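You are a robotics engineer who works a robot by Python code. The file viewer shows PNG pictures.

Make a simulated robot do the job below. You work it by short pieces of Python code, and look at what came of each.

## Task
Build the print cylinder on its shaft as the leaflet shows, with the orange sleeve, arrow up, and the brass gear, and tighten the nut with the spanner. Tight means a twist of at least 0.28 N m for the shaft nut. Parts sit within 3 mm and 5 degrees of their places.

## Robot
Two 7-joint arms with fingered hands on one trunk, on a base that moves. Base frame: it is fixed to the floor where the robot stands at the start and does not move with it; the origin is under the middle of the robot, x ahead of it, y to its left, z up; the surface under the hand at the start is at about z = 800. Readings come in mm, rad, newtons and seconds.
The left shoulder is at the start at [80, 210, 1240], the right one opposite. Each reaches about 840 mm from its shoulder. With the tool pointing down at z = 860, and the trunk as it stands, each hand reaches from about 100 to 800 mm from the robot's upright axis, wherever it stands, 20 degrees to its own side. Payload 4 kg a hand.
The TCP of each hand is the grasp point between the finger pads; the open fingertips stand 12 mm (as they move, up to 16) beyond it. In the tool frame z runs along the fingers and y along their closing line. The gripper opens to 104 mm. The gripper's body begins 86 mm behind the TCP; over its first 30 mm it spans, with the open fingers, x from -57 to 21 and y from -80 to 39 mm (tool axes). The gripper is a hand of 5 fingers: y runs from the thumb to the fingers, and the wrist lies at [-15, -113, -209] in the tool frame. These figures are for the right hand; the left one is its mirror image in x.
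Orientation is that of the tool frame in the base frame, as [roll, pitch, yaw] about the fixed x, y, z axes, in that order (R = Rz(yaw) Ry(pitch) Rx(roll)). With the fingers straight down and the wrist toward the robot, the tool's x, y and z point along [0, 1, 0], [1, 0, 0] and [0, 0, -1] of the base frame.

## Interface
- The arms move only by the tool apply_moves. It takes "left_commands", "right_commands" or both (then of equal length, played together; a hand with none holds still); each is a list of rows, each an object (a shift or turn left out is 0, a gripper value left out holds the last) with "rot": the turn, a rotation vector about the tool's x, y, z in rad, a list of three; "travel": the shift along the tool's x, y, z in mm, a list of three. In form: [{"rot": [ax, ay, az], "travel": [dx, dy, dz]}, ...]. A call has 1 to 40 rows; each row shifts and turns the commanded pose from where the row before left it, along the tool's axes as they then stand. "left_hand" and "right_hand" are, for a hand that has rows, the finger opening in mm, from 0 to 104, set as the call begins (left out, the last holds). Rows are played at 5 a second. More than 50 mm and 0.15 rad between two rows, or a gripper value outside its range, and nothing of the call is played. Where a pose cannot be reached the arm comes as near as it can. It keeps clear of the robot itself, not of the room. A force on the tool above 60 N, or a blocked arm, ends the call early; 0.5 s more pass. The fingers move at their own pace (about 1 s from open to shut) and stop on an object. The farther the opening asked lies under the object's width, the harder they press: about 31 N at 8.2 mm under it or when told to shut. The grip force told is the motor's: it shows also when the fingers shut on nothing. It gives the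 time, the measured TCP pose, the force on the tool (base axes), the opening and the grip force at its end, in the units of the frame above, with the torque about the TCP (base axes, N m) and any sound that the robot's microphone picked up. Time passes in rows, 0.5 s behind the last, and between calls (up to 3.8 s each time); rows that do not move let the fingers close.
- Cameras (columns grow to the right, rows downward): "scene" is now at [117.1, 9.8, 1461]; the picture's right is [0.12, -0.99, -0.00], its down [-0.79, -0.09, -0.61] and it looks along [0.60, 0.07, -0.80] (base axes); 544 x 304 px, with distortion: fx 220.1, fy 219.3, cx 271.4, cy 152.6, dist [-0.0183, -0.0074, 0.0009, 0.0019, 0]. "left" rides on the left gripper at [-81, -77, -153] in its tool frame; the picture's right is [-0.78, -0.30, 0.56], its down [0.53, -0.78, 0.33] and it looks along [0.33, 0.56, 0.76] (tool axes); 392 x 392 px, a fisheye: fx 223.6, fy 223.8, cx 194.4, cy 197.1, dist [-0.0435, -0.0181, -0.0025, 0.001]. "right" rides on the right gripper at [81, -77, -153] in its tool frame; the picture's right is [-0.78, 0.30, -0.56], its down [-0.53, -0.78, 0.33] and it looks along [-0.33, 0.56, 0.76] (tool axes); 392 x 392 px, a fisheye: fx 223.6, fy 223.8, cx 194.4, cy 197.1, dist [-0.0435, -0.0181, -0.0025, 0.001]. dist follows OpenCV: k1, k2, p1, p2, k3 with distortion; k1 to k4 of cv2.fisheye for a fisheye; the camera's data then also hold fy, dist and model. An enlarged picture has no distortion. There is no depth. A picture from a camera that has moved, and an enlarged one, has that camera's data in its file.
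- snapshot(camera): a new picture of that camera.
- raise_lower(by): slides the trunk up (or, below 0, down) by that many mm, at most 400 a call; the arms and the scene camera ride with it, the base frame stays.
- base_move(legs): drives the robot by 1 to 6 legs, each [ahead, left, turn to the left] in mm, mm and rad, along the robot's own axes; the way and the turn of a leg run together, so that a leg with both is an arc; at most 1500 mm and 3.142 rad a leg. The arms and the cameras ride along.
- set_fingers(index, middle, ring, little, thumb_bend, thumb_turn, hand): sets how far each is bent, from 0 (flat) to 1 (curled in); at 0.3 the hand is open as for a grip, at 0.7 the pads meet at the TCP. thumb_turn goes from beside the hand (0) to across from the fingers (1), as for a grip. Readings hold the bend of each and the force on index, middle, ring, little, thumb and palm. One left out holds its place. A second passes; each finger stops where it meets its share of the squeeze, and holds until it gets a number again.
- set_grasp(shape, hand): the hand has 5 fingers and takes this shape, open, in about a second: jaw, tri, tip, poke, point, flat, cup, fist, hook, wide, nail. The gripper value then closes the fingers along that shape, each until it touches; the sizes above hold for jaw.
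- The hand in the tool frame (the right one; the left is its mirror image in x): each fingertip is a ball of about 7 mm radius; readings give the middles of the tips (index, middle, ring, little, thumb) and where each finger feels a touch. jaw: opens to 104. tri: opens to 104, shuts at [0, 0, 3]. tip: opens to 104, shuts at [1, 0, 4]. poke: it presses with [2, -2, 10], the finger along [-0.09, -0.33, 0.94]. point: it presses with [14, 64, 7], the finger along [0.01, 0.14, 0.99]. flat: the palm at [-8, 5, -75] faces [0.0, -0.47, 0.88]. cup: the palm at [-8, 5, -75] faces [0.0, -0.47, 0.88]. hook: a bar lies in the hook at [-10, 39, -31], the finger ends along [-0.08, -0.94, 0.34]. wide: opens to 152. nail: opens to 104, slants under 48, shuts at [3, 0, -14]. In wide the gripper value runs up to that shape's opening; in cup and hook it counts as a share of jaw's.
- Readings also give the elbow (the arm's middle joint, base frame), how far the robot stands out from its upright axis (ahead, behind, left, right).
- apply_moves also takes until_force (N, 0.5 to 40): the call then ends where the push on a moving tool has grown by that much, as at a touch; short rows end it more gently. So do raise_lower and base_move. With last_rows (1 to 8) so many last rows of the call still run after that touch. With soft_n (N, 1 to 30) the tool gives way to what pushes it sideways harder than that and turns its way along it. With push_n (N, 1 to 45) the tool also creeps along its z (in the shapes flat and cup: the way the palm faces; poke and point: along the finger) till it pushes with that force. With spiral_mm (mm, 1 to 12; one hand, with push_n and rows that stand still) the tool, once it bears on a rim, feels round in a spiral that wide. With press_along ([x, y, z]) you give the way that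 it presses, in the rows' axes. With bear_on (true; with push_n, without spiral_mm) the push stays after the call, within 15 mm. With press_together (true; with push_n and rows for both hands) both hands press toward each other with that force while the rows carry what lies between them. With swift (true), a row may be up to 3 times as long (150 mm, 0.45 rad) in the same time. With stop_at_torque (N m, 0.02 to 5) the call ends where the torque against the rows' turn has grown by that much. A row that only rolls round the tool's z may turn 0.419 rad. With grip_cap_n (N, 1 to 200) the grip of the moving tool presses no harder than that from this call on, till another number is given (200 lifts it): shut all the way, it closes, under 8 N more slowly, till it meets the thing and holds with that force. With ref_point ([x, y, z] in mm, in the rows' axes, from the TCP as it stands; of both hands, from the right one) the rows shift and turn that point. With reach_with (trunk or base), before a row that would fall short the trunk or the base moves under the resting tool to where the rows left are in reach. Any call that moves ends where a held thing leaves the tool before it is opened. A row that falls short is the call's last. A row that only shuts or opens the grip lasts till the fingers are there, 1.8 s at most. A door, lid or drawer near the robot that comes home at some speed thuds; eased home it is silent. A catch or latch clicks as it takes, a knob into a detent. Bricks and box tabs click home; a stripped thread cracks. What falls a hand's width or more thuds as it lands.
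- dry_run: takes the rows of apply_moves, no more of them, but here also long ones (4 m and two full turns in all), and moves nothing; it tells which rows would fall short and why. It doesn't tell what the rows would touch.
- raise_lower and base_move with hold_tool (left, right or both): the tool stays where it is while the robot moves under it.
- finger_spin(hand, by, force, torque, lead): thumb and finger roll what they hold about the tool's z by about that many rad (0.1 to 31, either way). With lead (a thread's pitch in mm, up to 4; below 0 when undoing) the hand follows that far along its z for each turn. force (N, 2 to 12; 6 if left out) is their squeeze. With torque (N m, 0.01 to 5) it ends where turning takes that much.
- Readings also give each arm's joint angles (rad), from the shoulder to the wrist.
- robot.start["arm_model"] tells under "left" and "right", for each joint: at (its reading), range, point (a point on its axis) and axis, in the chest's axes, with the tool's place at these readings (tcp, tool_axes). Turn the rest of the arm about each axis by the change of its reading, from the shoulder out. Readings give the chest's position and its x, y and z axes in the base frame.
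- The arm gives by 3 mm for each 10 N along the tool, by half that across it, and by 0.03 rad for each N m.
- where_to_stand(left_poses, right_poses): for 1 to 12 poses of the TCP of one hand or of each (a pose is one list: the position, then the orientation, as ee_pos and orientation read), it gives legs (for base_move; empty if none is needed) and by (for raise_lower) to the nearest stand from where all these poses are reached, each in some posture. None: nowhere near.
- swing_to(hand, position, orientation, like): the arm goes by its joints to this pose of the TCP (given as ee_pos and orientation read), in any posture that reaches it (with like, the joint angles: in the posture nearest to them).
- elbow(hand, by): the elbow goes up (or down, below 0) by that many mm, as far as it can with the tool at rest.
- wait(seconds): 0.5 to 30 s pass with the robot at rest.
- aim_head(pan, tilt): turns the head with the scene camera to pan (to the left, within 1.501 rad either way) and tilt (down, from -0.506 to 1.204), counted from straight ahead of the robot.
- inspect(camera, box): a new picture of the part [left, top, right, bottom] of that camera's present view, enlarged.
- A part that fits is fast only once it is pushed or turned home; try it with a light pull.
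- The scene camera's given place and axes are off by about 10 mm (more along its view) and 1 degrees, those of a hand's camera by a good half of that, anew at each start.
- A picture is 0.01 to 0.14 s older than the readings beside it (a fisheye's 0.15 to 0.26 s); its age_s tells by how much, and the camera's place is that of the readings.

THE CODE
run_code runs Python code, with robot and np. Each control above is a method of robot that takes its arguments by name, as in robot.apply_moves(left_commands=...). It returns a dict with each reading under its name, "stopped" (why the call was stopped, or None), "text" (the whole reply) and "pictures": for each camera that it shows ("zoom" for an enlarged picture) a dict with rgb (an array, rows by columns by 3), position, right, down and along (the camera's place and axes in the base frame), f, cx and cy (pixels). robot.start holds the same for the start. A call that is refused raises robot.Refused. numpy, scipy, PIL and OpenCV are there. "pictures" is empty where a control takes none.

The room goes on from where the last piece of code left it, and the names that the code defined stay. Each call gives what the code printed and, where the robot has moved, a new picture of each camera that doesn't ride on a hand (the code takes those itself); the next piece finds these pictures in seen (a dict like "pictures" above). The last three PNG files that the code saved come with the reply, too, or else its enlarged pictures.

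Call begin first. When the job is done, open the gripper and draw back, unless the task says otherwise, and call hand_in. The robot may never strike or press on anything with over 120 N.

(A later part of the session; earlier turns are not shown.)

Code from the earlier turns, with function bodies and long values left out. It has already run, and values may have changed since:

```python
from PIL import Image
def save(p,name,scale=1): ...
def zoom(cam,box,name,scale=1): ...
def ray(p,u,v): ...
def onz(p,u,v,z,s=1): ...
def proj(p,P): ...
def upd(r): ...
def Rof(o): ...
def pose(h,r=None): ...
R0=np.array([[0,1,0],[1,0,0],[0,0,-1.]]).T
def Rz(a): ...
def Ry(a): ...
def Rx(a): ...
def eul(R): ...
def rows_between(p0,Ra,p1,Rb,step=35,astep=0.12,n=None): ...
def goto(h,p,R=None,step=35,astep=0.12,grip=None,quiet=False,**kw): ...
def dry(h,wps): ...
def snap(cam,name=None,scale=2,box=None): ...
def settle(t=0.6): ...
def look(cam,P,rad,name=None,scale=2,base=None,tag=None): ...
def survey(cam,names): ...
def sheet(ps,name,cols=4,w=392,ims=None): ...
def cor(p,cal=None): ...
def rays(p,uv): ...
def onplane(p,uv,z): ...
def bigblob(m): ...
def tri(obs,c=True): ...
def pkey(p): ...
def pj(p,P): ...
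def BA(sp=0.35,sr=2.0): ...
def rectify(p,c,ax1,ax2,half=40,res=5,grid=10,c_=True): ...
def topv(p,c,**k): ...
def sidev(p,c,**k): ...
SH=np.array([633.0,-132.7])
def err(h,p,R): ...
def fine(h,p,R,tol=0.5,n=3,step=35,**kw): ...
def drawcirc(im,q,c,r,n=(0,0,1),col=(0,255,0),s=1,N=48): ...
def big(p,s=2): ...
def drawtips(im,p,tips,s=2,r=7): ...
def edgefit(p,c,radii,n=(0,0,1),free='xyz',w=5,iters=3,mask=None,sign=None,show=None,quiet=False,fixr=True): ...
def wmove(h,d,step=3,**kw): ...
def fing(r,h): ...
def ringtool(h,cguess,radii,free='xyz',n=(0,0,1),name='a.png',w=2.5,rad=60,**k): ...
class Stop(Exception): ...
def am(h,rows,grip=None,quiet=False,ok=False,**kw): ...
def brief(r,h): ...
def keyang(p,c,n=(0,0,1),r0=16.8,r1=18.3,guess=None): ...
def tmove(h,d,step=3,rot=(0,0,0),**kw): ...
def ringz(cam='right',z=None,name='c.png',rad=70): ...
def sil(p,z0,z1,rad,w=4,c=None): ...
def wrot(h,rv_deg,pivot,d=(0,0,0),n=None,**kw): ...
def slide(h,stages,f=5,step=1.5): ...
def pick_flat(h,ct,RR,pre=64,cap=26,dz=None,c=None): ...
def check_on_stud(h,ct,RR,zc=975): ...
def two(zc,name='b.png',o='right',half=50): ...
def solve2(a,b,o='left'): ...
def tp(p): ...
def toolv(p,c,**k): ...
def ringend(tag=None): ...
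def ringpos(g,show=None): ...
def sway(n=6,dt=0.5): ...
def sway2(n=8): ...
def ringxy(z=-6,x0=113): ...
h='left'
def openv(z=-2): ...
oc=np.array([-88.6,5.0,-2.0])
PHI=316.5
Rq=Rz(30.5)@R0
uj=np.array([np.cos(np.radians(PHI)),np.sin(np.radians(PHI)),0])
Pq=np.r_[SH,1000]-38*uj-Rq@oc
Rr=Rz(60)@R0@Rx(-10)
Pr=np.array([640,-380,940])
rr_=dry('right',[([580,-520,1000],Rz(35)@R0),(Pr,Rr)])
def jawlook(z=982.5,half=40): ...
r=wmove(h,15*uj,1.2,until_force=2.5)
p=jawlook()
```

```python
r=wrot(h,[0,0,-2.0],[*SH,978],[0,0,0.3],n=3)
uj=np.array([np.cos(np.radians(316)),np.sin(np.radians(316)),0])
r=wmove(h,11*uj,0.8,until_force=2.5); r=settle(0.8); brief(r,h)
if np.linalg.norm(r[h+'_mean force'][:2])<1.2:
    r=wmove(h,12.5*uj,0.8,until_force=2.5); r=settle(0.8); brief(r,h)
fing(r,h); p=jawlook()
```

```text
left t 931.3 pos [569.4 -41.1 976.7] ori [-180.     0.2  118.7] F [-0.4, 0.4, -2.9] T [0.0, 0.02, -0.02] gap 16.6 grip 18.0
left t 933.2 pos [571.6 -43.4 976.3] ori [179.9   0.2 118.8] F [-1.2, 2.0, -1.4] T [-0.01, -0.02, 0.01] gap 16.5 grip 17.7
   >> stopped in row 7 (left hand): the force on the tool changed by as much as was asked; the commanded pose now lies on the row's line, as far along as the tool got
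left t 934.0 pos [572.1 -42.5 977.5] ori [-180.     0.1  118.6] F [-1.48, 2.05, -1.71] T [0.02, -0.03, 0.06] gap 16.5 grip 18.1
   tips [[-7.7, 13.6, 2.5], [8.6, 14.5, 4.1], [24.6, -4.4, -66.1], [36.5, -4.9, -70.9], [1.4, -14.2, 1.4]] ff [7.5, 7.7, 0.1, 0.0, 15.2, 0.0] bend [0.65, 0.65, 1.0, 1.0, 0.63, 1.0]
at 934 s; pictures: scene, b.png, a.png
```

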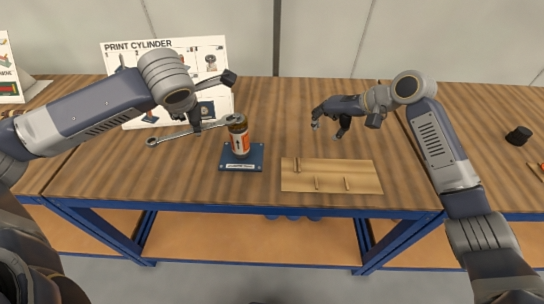

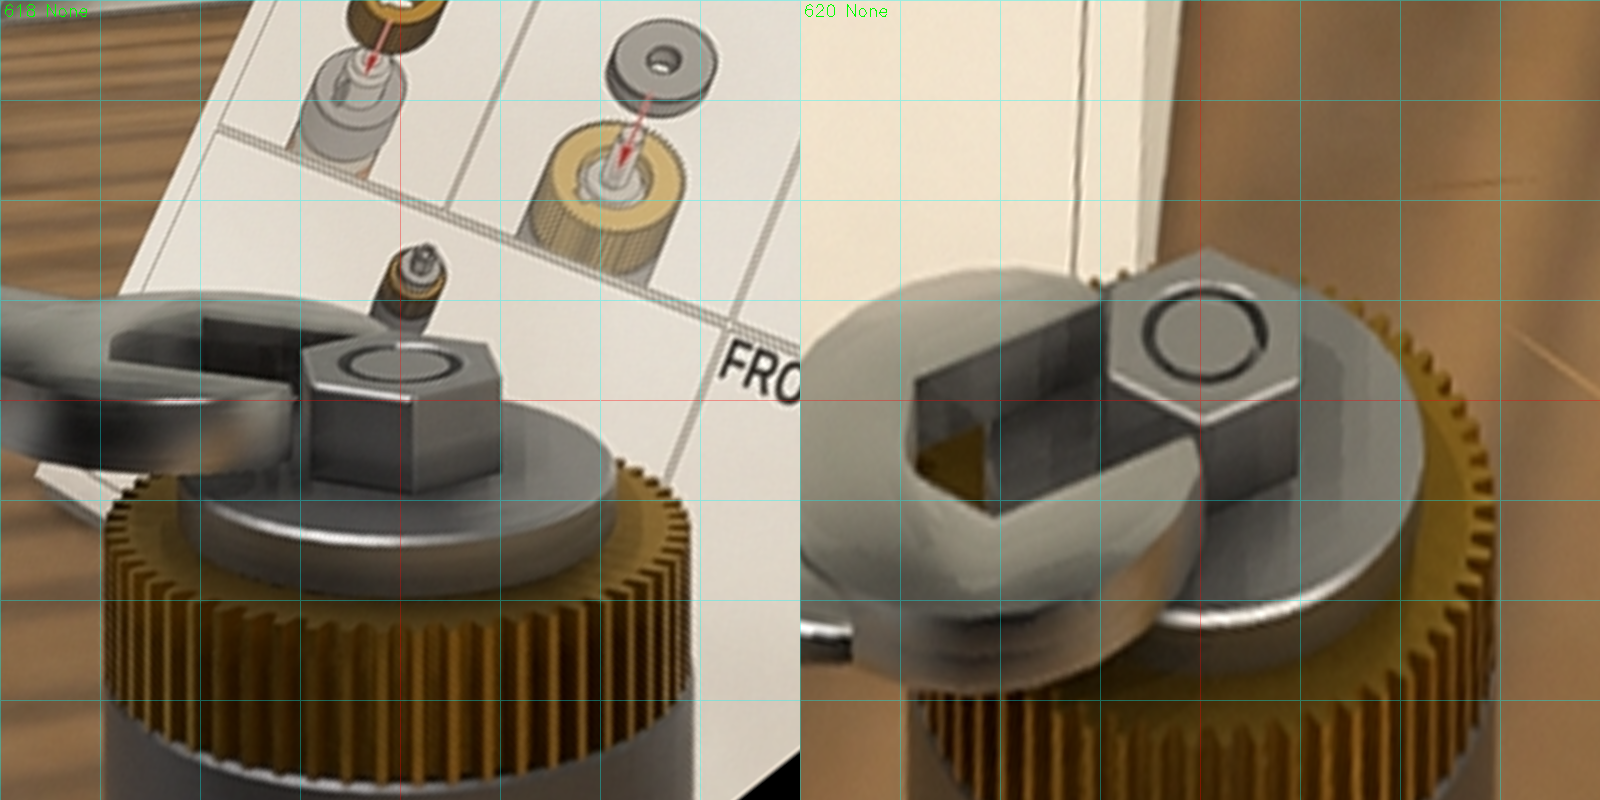

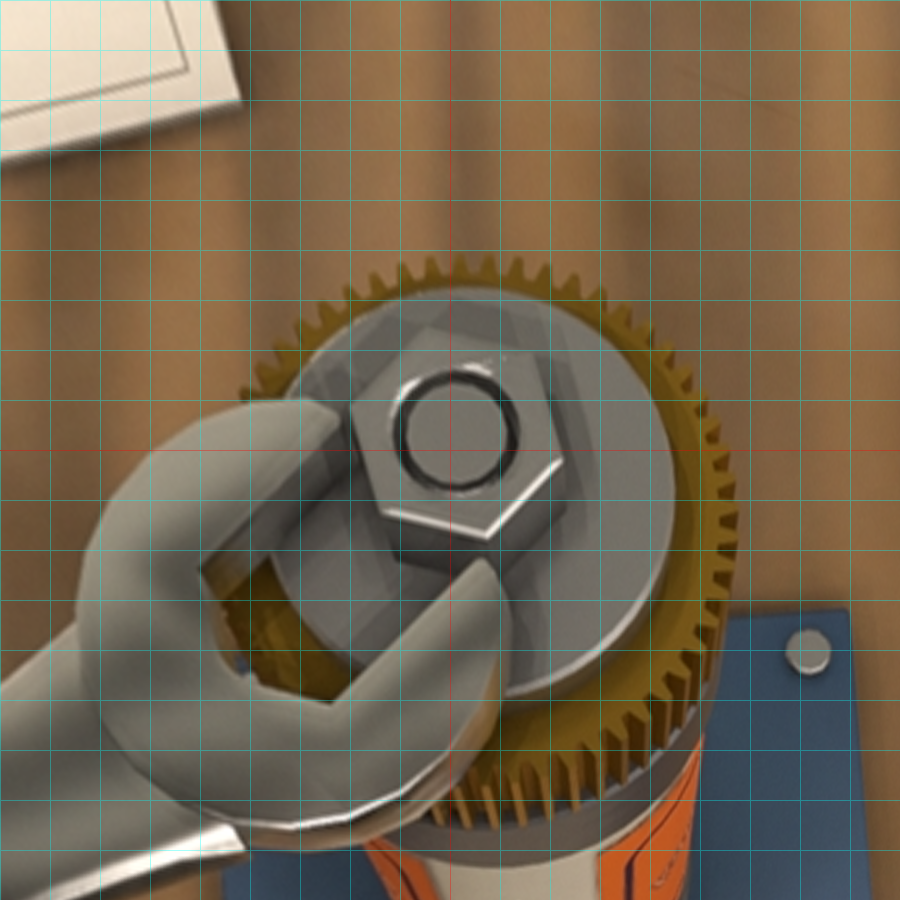

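```python
lj=np.array([-uj[1],uj[0],0]); print(lj)
r=wmove(h,-2.0*uj,0.7,quiet=True); r=wmove(h,0.6*lj,0.3,quiet=True); r=settle(0.6); brief(r,h)
r=wmove(h,9*uj,0.6,until_force=2.5); r=settle(0.8); brief(r,h)
fing(r,h); p=jawlook()
```

```text
[0.69 0.72 0.  ]
left t 936.4 pos [572.  -40.7 976.6] ori [179.9   0.1 118.6] F [-0.13, -0.41, -1.94] T [-0.02, -0.01, 0.0] gap 16.5 grip 17.9
left t 938.8 pos [573.8 -44.3 977.1] ori [179.9   0.2 118.5] F [0.3, -0.9, -1.6] T [0.0, 0.0, -0.02] gap 17.0 grip 18.0
   >> stopped in row 9 (left hand): the force on the tool changed by as much as was asked; the commanded pose now lies on the row's line, as far along as the tool got
left t 939.7 pos [574.3 -43.5 977.5] ori [179.9   0.1 118.6] F [-0.07, -0.29, -1.35] T [0.01, -0.02, -0.01] gap 17.0 grip 17.6
   tips [[-7.7, 13.6, 2.5], [7.9, 14.5, 3.2], [24.6, -4.4, -66.1], [36.5, -4.9, -70.9], [-1.1, -16.2, 1.7]] ff [7.0, 8.0, 0.0, 0.0, 15.2, 0.1] bend [0.65, 0.66, 1.0, 1.0, 0.63, 1.0]
at 940 s; pictures: scene, b.png, a.png
```

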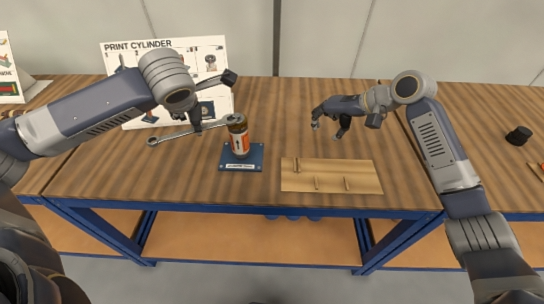

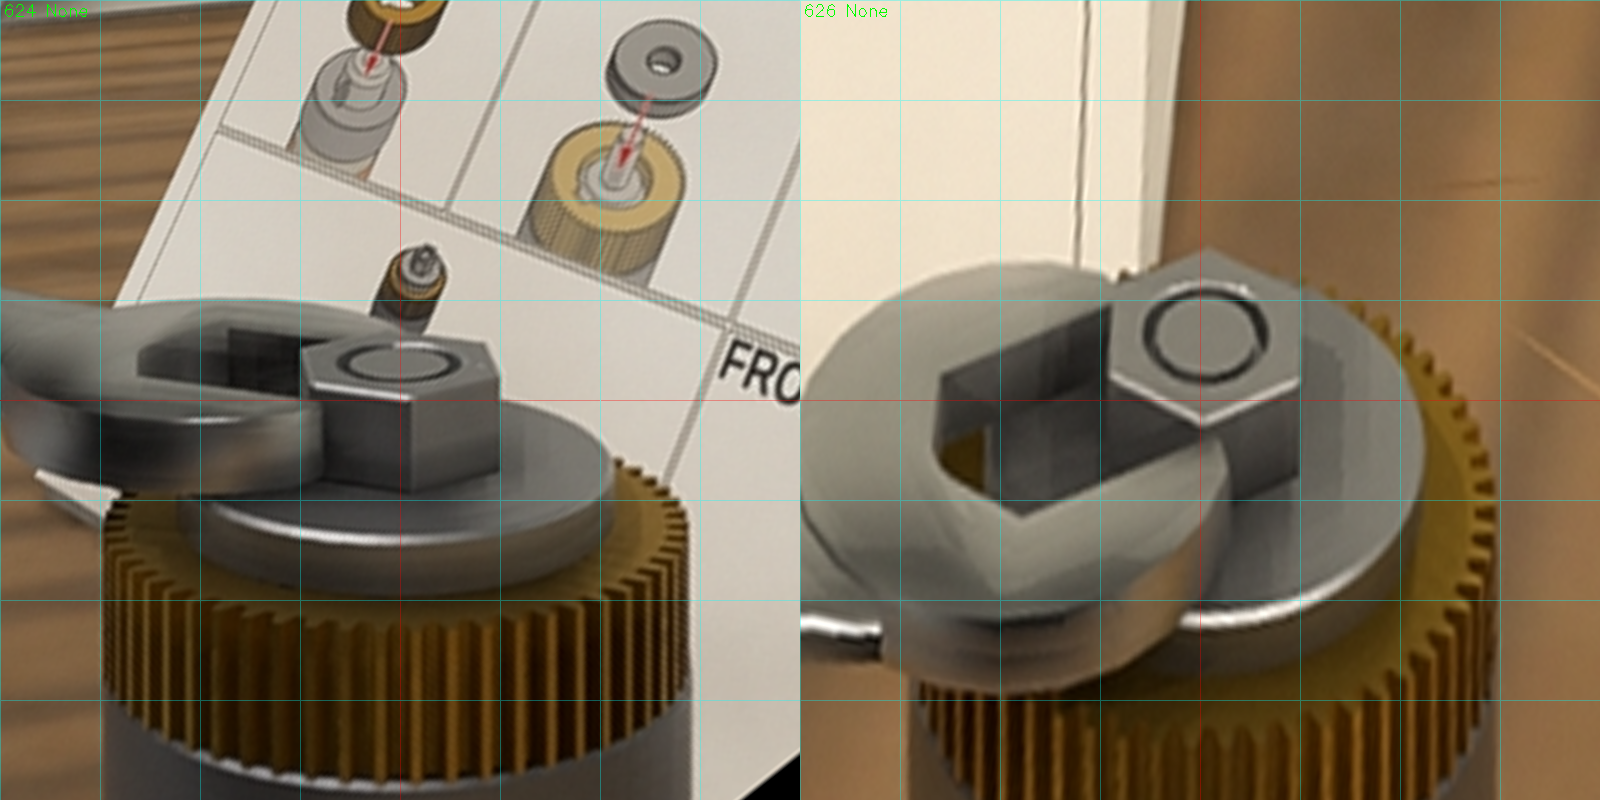

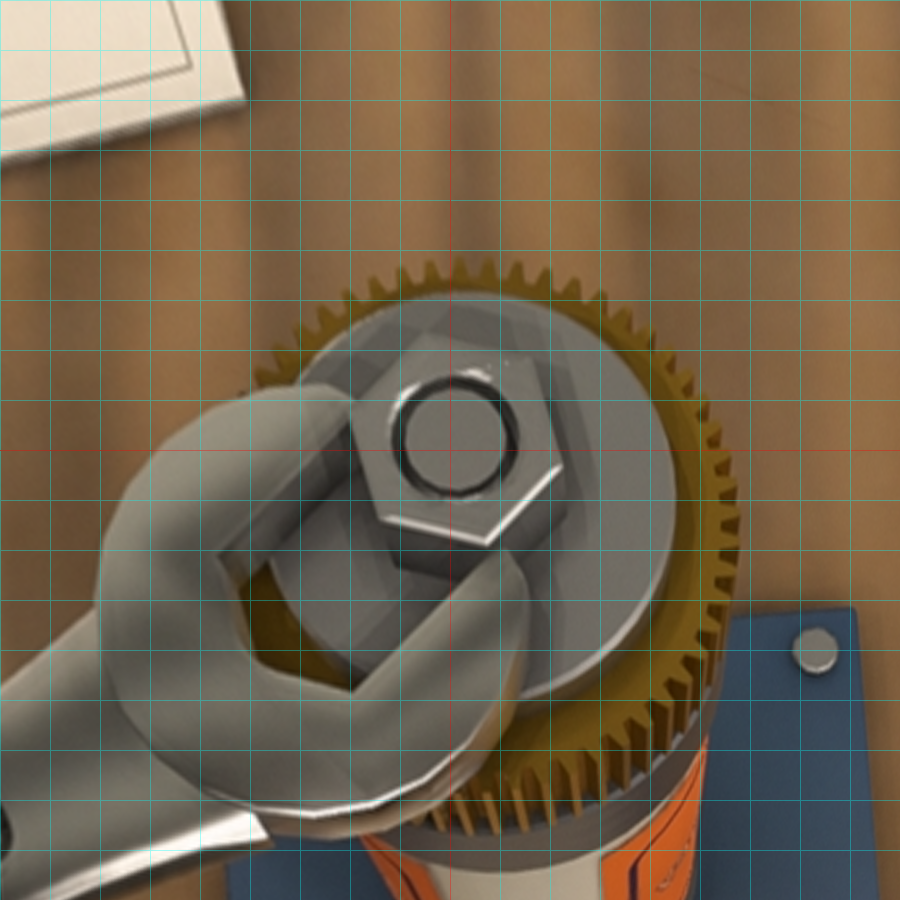

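```python
import inspect as _i
print(pose('left'))
jawlook()
```

```text
(array([574.3, -43.5, 977.5]), array([[-0.48,  0.88,  0.  ],
       [ 0.88,  0.48, -0.  ],
       [-0.  ,  0.  , -1.  ]]))
at 940 s; pictures: b.png, a.png
```

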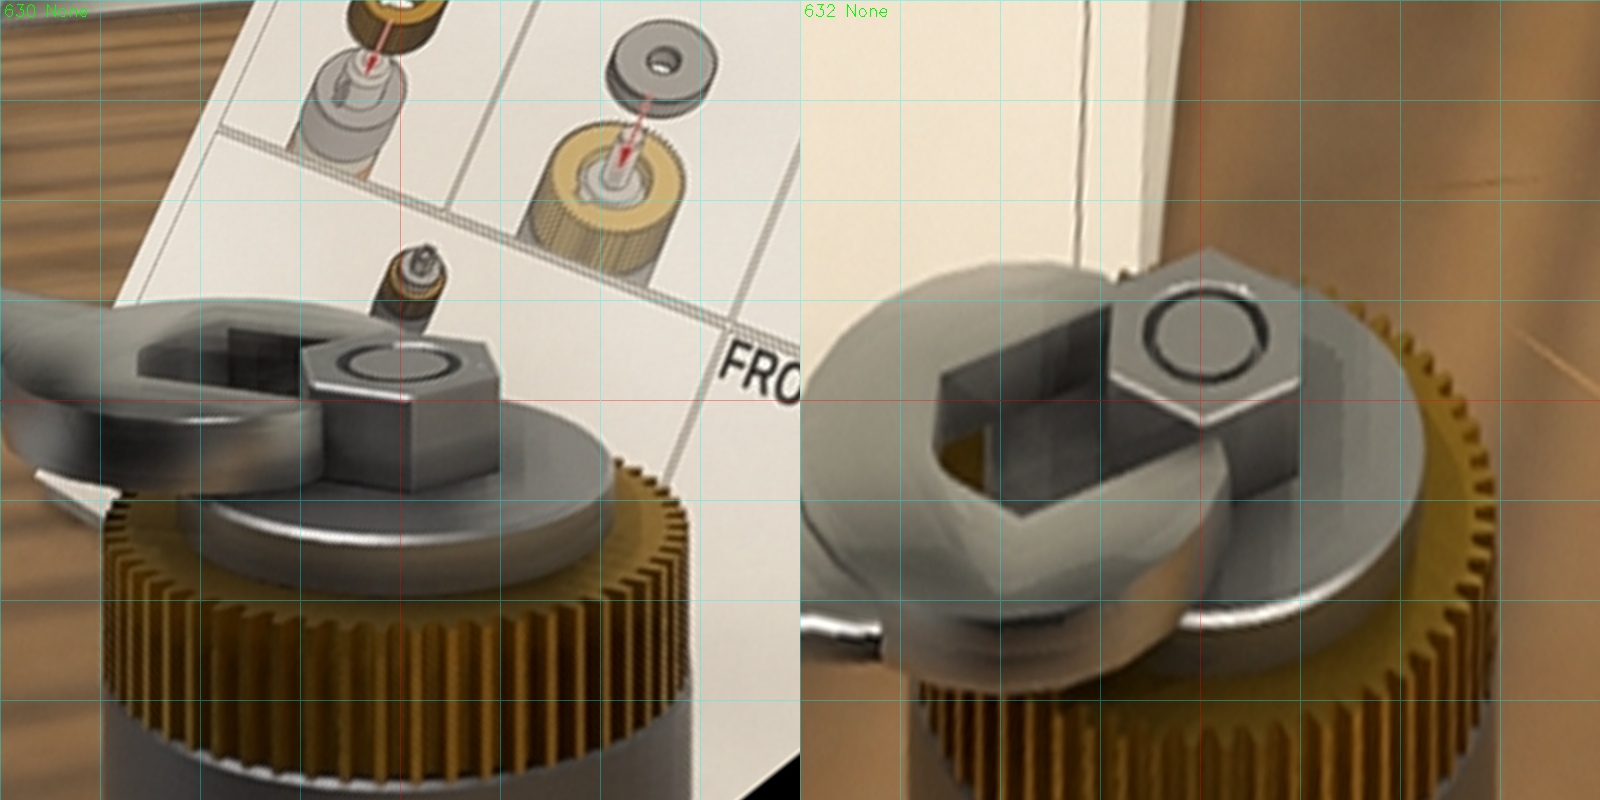

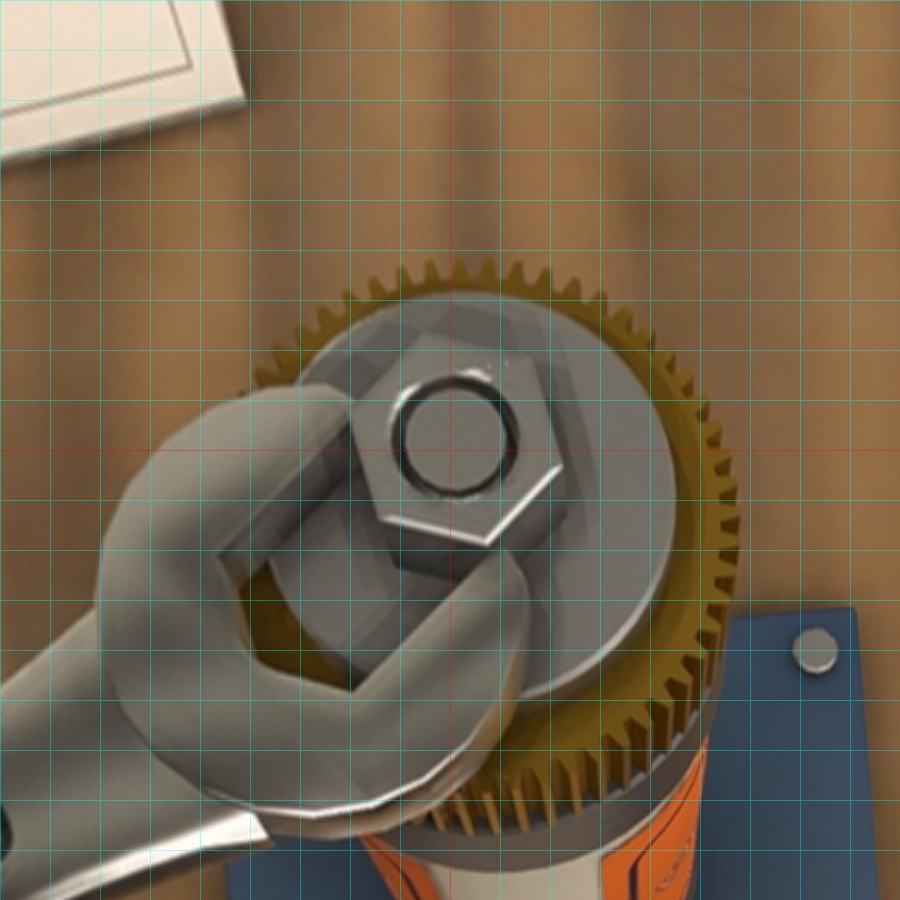

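```python
print(uj,lj)
r=settle(); print({k:r[k] for k in r if 'left' in k and ('force' in k or 'torque' in k)})
u3=np.array([uj[0],uj[1],0.])
r=wmove(h,u3*6+[0,0,0.3],step=0.75,until_force=4)
r=settle(); print({k:r[k] for k in r if 'left' in k and ('force' in k or 'torque' in k)})
print(pose(h)[0]); jawlook()
```

```text
[ 0.72 -0.69  0.  ] [0.69 0.72 0.  ]
{'left_ft_force': [0.2, -0.5, -2.3], 'left_mean force': [0.03, 0.19, -1.85], 'left_wrist_torque': [-0.01, -0.03, -0.01], 'left_finger_force': 18.0, 'left_finger forces': [7.1, 8.0, 0.0, 0.0, 15.1, 0.1]}
left t 942.2 pos [577.6 -46.8 976.3] ori [179.9   0.1 118.6] F [-1.0, -0.3, -1.4] T [0.03, 0.02, 0.02] gap 16.4 grip 18.1
{'left_ft_force': [-0.4, 0.6, -1.6], 'left_mean force': [-0.13, 0.14, -1.65], 'left_wrist_torque': [-0.04, -0.02, 0.01], 'left_finger_force': 17.8, 'left_finger forces': [8.2, 6.9, 0.0, 0.0, 15.1, 0.0]}
[577.6 -46.8 976.3]
at 943 s; pictures: scene, b.png, a.png
```

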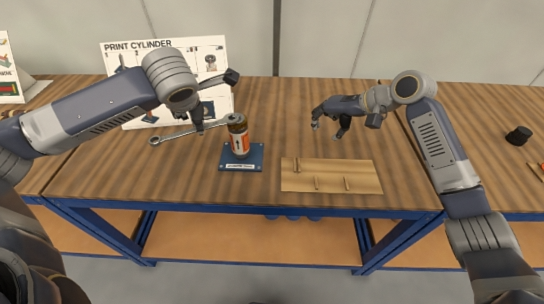

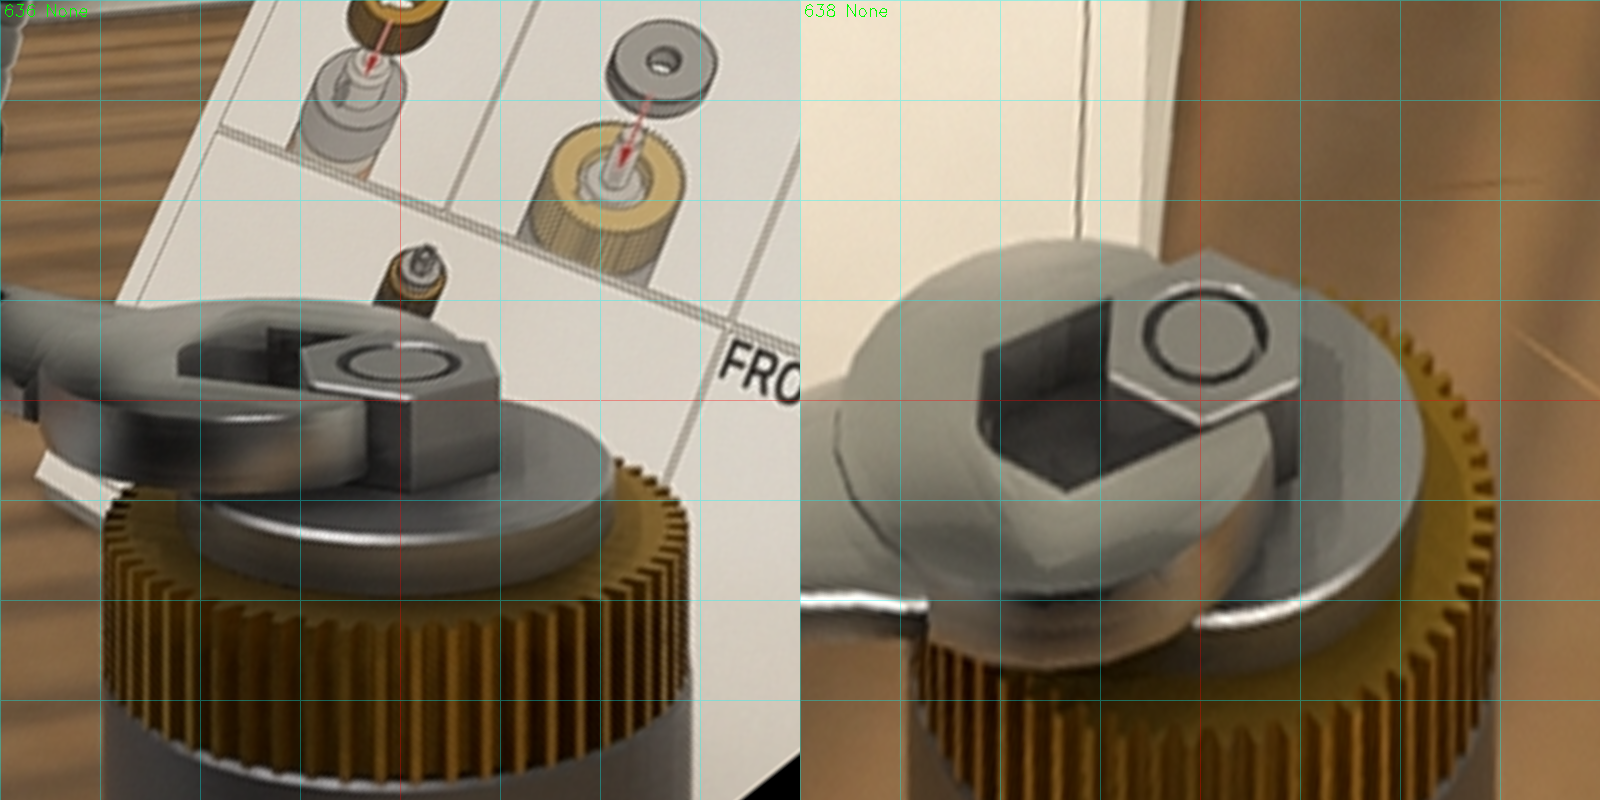

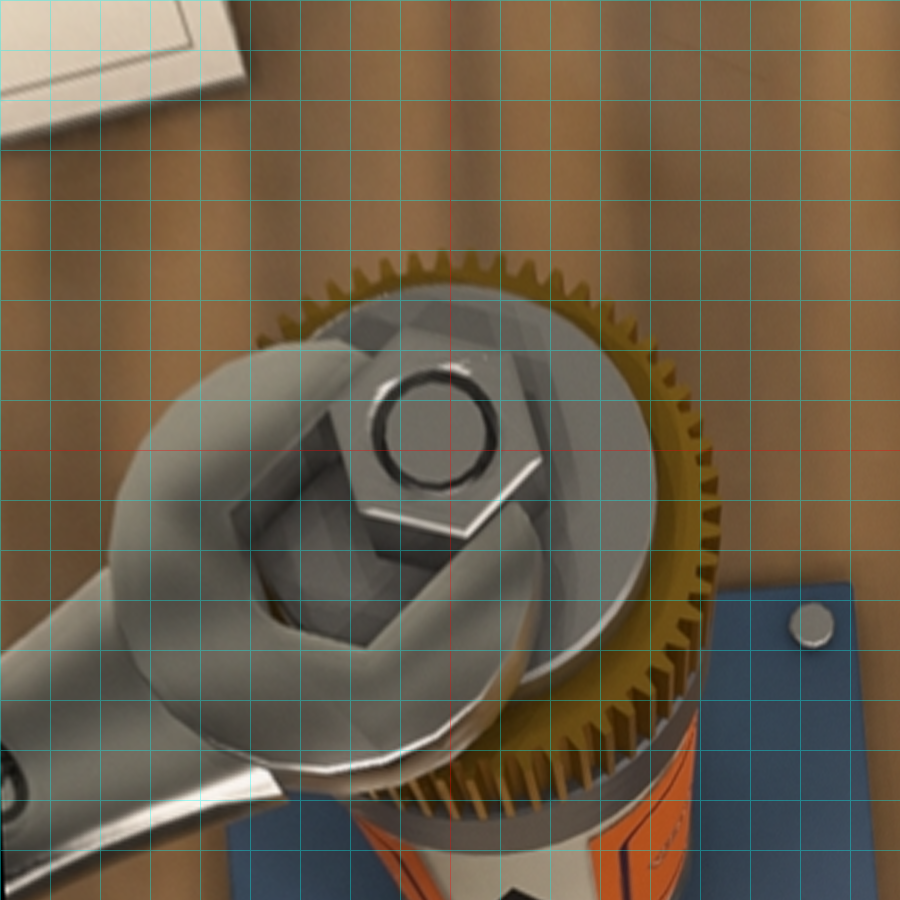

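```python
def ft(t=0.8):
    r=settle(t); print('p',pose(h)[0],'F',r['left_mean force'],'T',r['left_wrist_torque'],'fing',r['left_finger forces']); return r
r=wmove(h,u3*8+[0,0,0.3],step=0.75,until_force=4)
ft(); _=jawlook()
```

```text
left t 945.1 pos [581.4 -50.5 976.2] ori [179.9   0.2 118.6] F [0.2, 1.6, -2.2] T [-0.02, -0.03, 0.0] gap 16.2 grip 17.9
   >> stopped in row 9 (left hand): the force on the tool changed by as much as was asked; the commanded pose now lies on the row's line, as far along as the tool got
p [581.5 -50.4 976.2] F [-0.68, 0.64, -1.72] T [0.02, -0.04, 0.01] fing [7.3, 7.7, 0.0, 0.0, 15.4, 0.0]
at 946 s; pictures: scene, b.png, a.png
```

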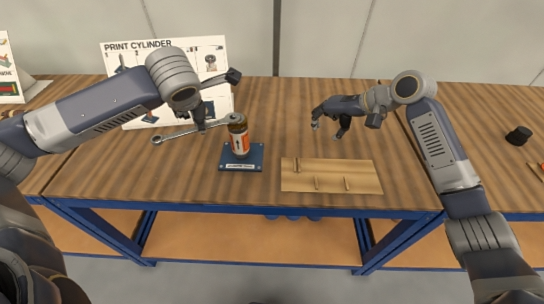

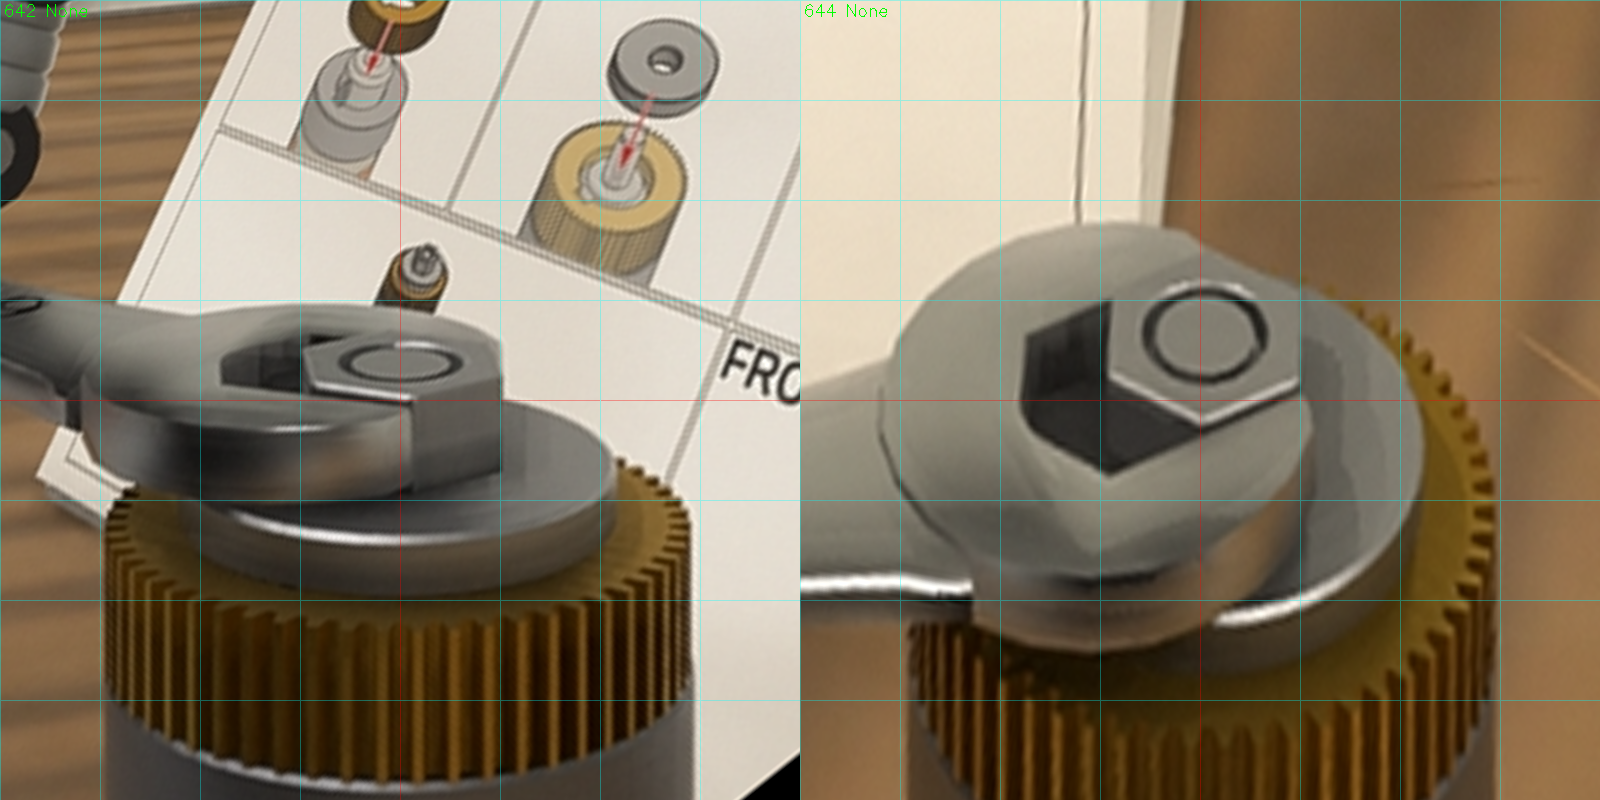

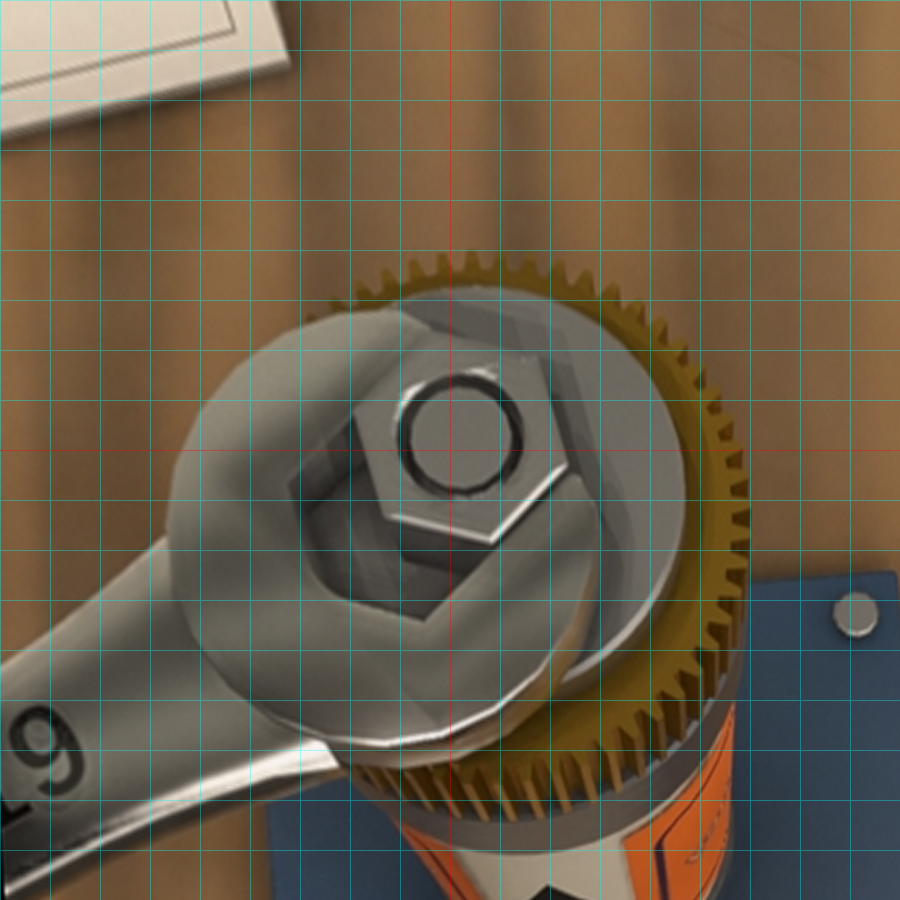

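```python
r=wmove(h,u3*8.5+[0,0,0.5],step=0.6,until_force=5)
ft(); _=jawlook()
```

```text
left t 949.2 pos [585.5 -53.5 975.9] ori [-180.     0.1  118.7] F [-3.2, 3.0, -2.3] T [0.03, 0.02, 0.0] gap 16.3 grip 18.0
p [585.6 -53.5 975.8] F [-4.49, 3.41, -1.56] T [0.01, 0.01, 0.0] fing [7.2, 7.1, 0.0, 0.1, 16.3, 0.1]
at 950 s; pictures: scene, b.png, a.png
```

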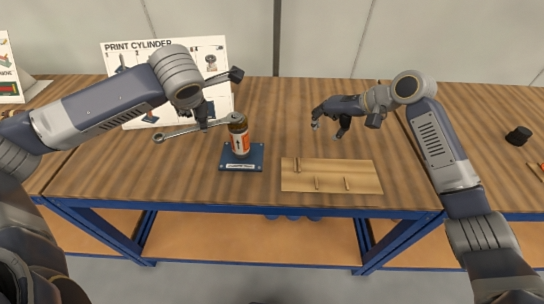

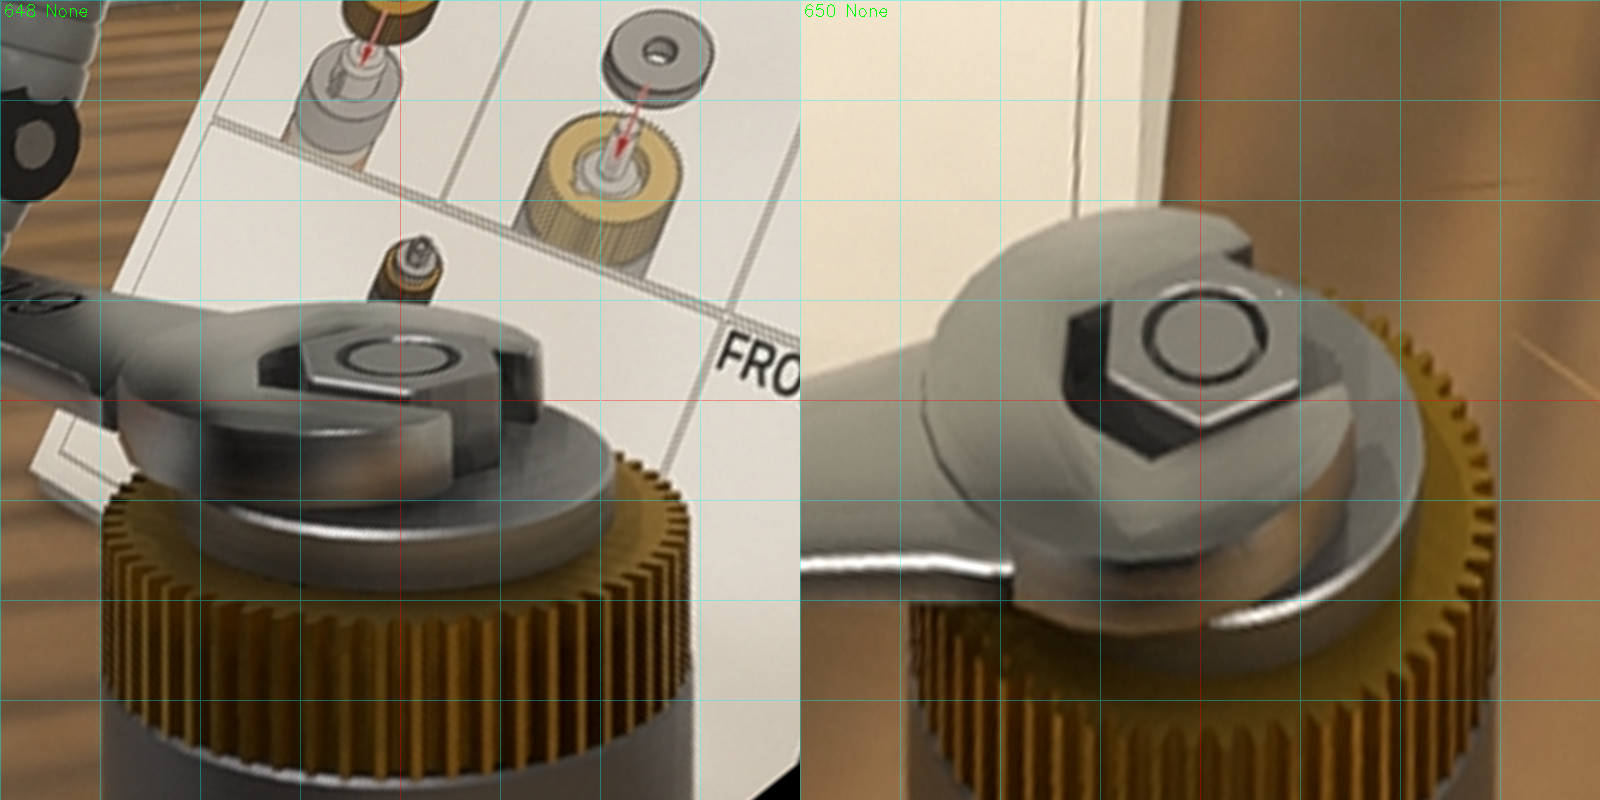

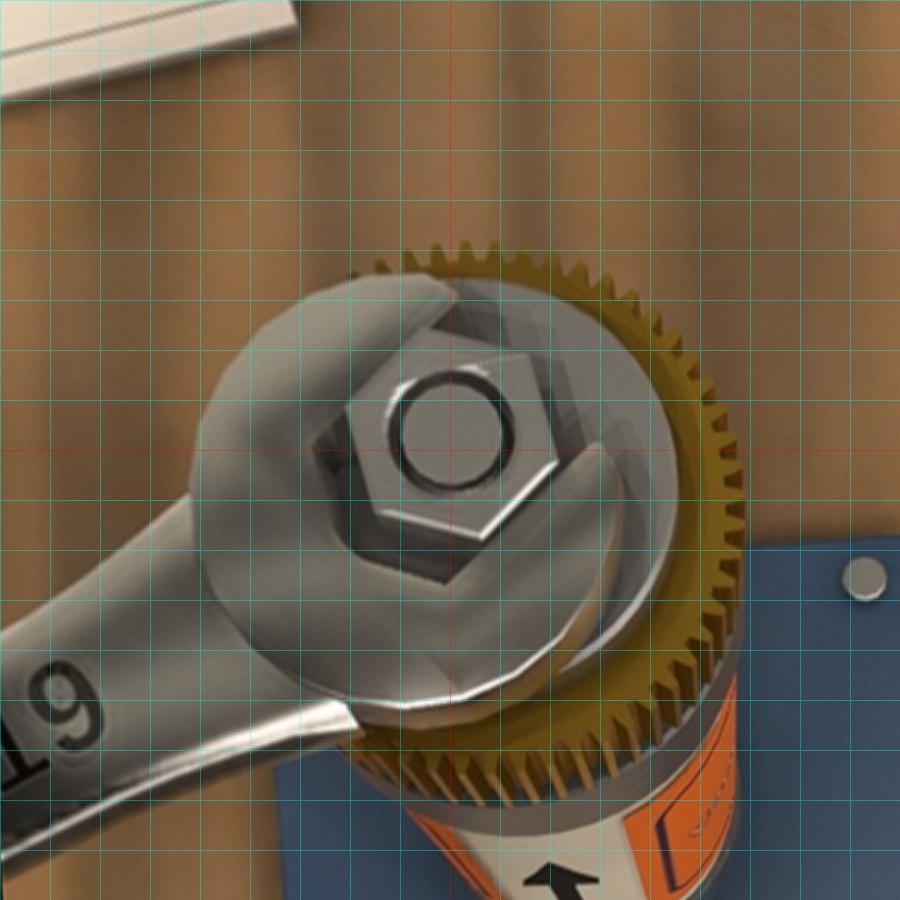

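```python
SH3=np.array([SH[0],SH[1],978.])
def tq(t=1.0,n=1):
    Fs=[];Ts=[]
    for i in range(n):
        r=settle(t); Fs.append(r['left_mean force']); Ts.append(r['left_wrist_torque'])
    F=np.mean(Fs,0);T=np.mean(Ts,0); p,R=pose(h); d=(p-SH3)[:2]; e=d/np.linalg.norm(d); tt=np.array([-e[1],e[0]])
    tau=(d[0]*F[1]-d[1]*F[0])/1000+T[2]
    print('p',p,'yaw %.1f'%np.degrees(np.arctan2(R[1,1],R[0,1])),'ang %.1f r %.1f'%(np.degrees(np.arctan2(e[1],e[0])),np.linalg.norm(d)),'Frad %.2f Ftan %.2f Fz %.2f Tz %.3f  tau %.3f'%(F[:2]@e,F[:2]@tt,F[2],T[2],tau),r['left_finger forces'])
    return dict(tau=tau,Fr=F[:2]@e,Ft=F[:2]@tt,Fz=F[2],e=e,t=tt)
s=tq()
d=-np.r_[s['t'],0]*(-1.0)
r=wmove(h,np.r_[s['t'],0]*1.2,step=0.4)
s=tq(); _=jawlook()
```

```text
p [585.6 -53.5 975.8] yaw 28.7 ang 120.9 r 92.3 Frad 5.44 Ftan 2.16 Fz -1.87 Tz 0.000  tau 0.200 [7.3, 6.9, 0.0, 0.1, 16.4, 0.0]
left t 952.0 pos [585.6 -55.4 975.1] ori [179.9   0.3 118.7] F [-0.6, 1.1, -1.2] T [0.01, -0.03, -0.03] gap 16.4 grip 18.0
p [585.3 -55.2 975. ] yaw 28.7 ang 121.6 r 91.0 Frad 0.08 Ftan 0.32 Fz -1.55 Tz -0.020  tau 0.009 [8.2, 6.9, 0.1, 0.0, 15.5, 0.0]
at 953 s; pictures: scene, b.png, a.png
```

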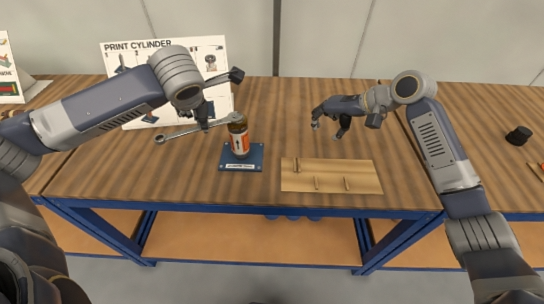

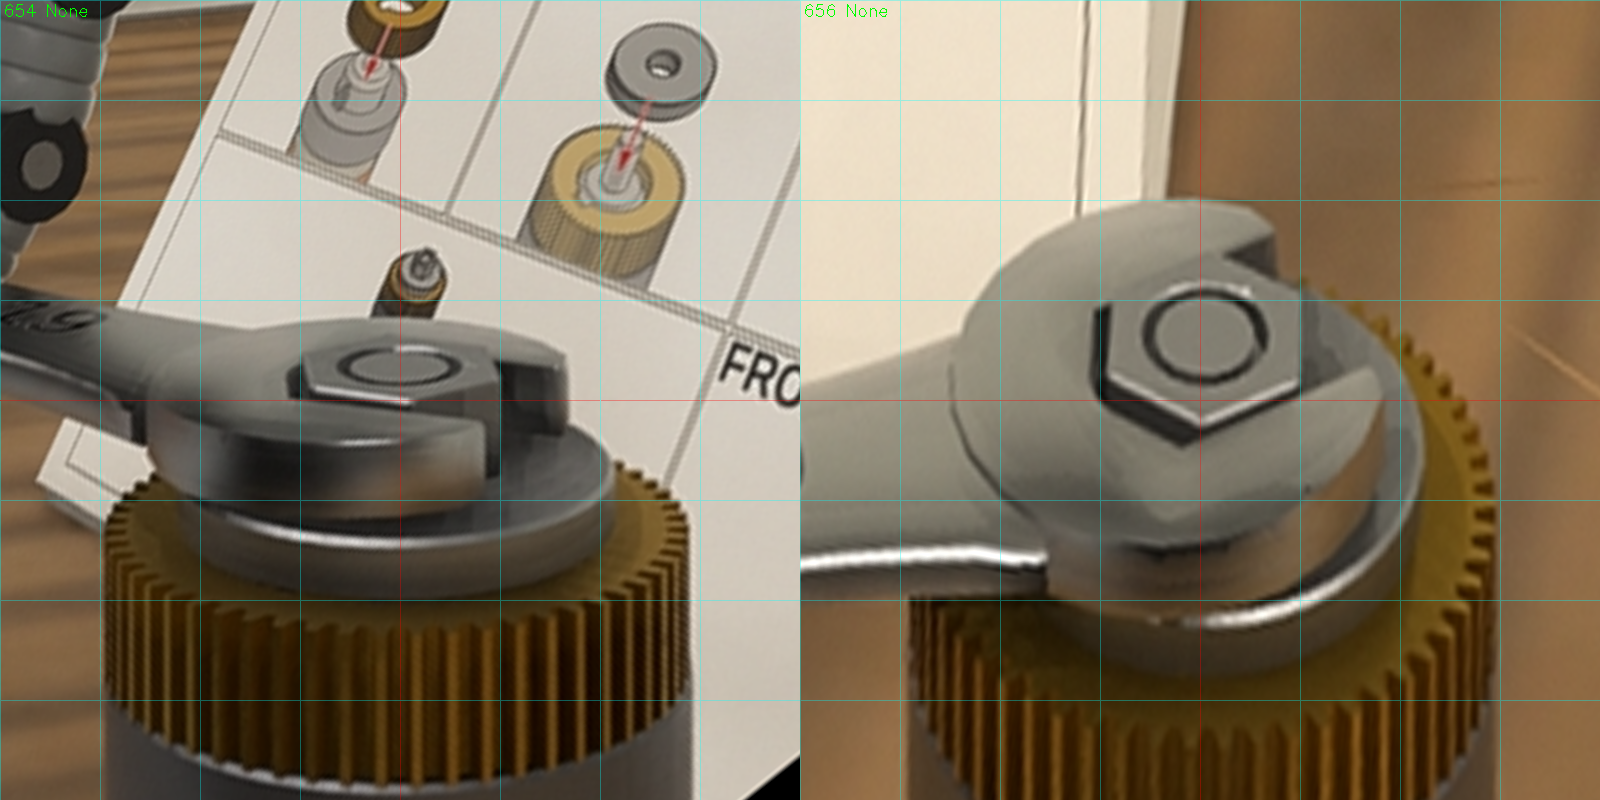

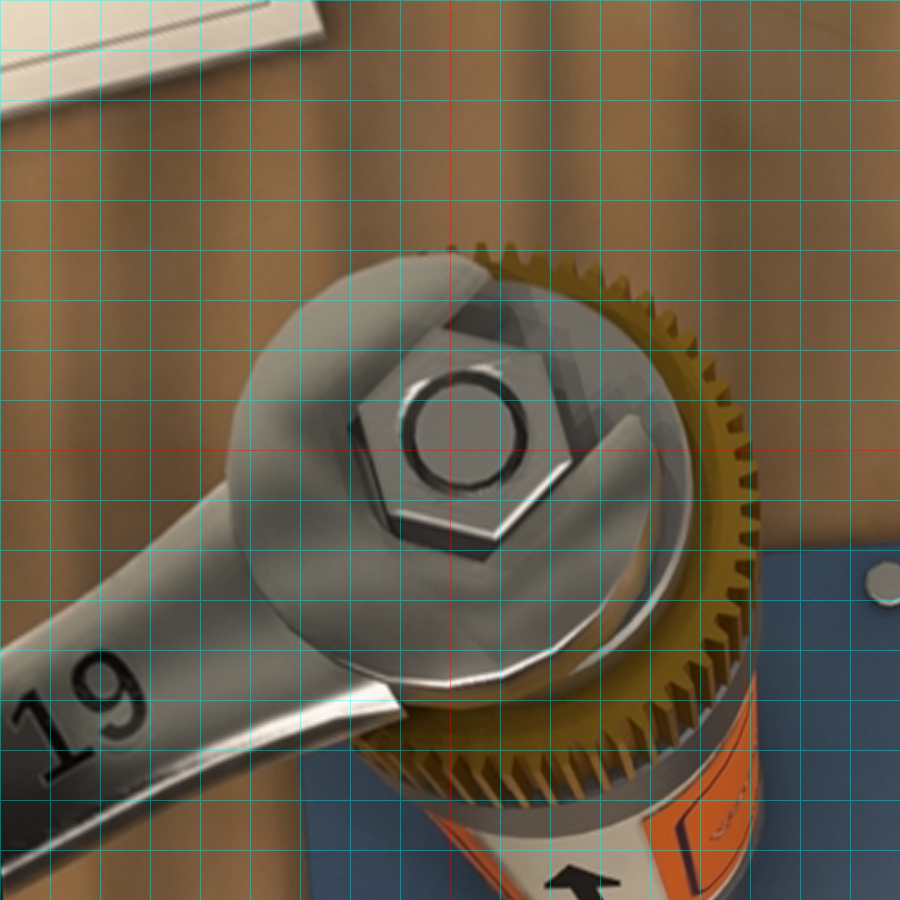

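```python
log=[]
def turn(deg,n=None):
    r=wrot(h,[0,0,-deg],SH3,n=n or max(2,int(abs(deg)/0.7)),quiet=True)
    if r.get('sound') or 'sound' in r['text'] or 'crack' in r['text']: print(r['text'])
    return tq(0.8)
for i in range(4):
    s=turn(1.5); log.append(s['tau'])
    if s['tau']>0.3: break
_=jawlook()
```

```text
p [587.7 -53.4 976.3] yaw 27.2 ang 119.7 r 91.3 Frad -0.62 Ftan 1.23 Fz -1.35 Tz -0.020  tau 0.092 [8.1, 6.8, 0.1, 0.0, 15.8, 0.0]
p [589.8 -54.6 976.5] yaw 25.5 ang 118.9 r 89.3 Frad -0.06 Ftan 2.45 Fz -1.53 Tz -0.020  tau 0.198 [6.7, 6.7, 0.0, 0.0, 16.4, 0.0]
p [593.2 -52.7 976.4] yaw 23.8 ang 116.5 r 89.4 Frad -0.34 Ftan 0.92 Fz -1.31 Tz -0.020  tau 0.062 [7.0, 7.7, 0.0, 0.1, 15.5, 0.1]
p [594.1 -51.2 975.6] yaw 22.5 ang 115.5 r 90.3 Frad -1.46 Ftan 0.83 Fz -1.17 Tz 0.010  tau 0.085 [7.0, 7.9, 0.0, 0.0, 15.4, 0.0]
at 959 s; pictures: scene, b.png, a.png
```

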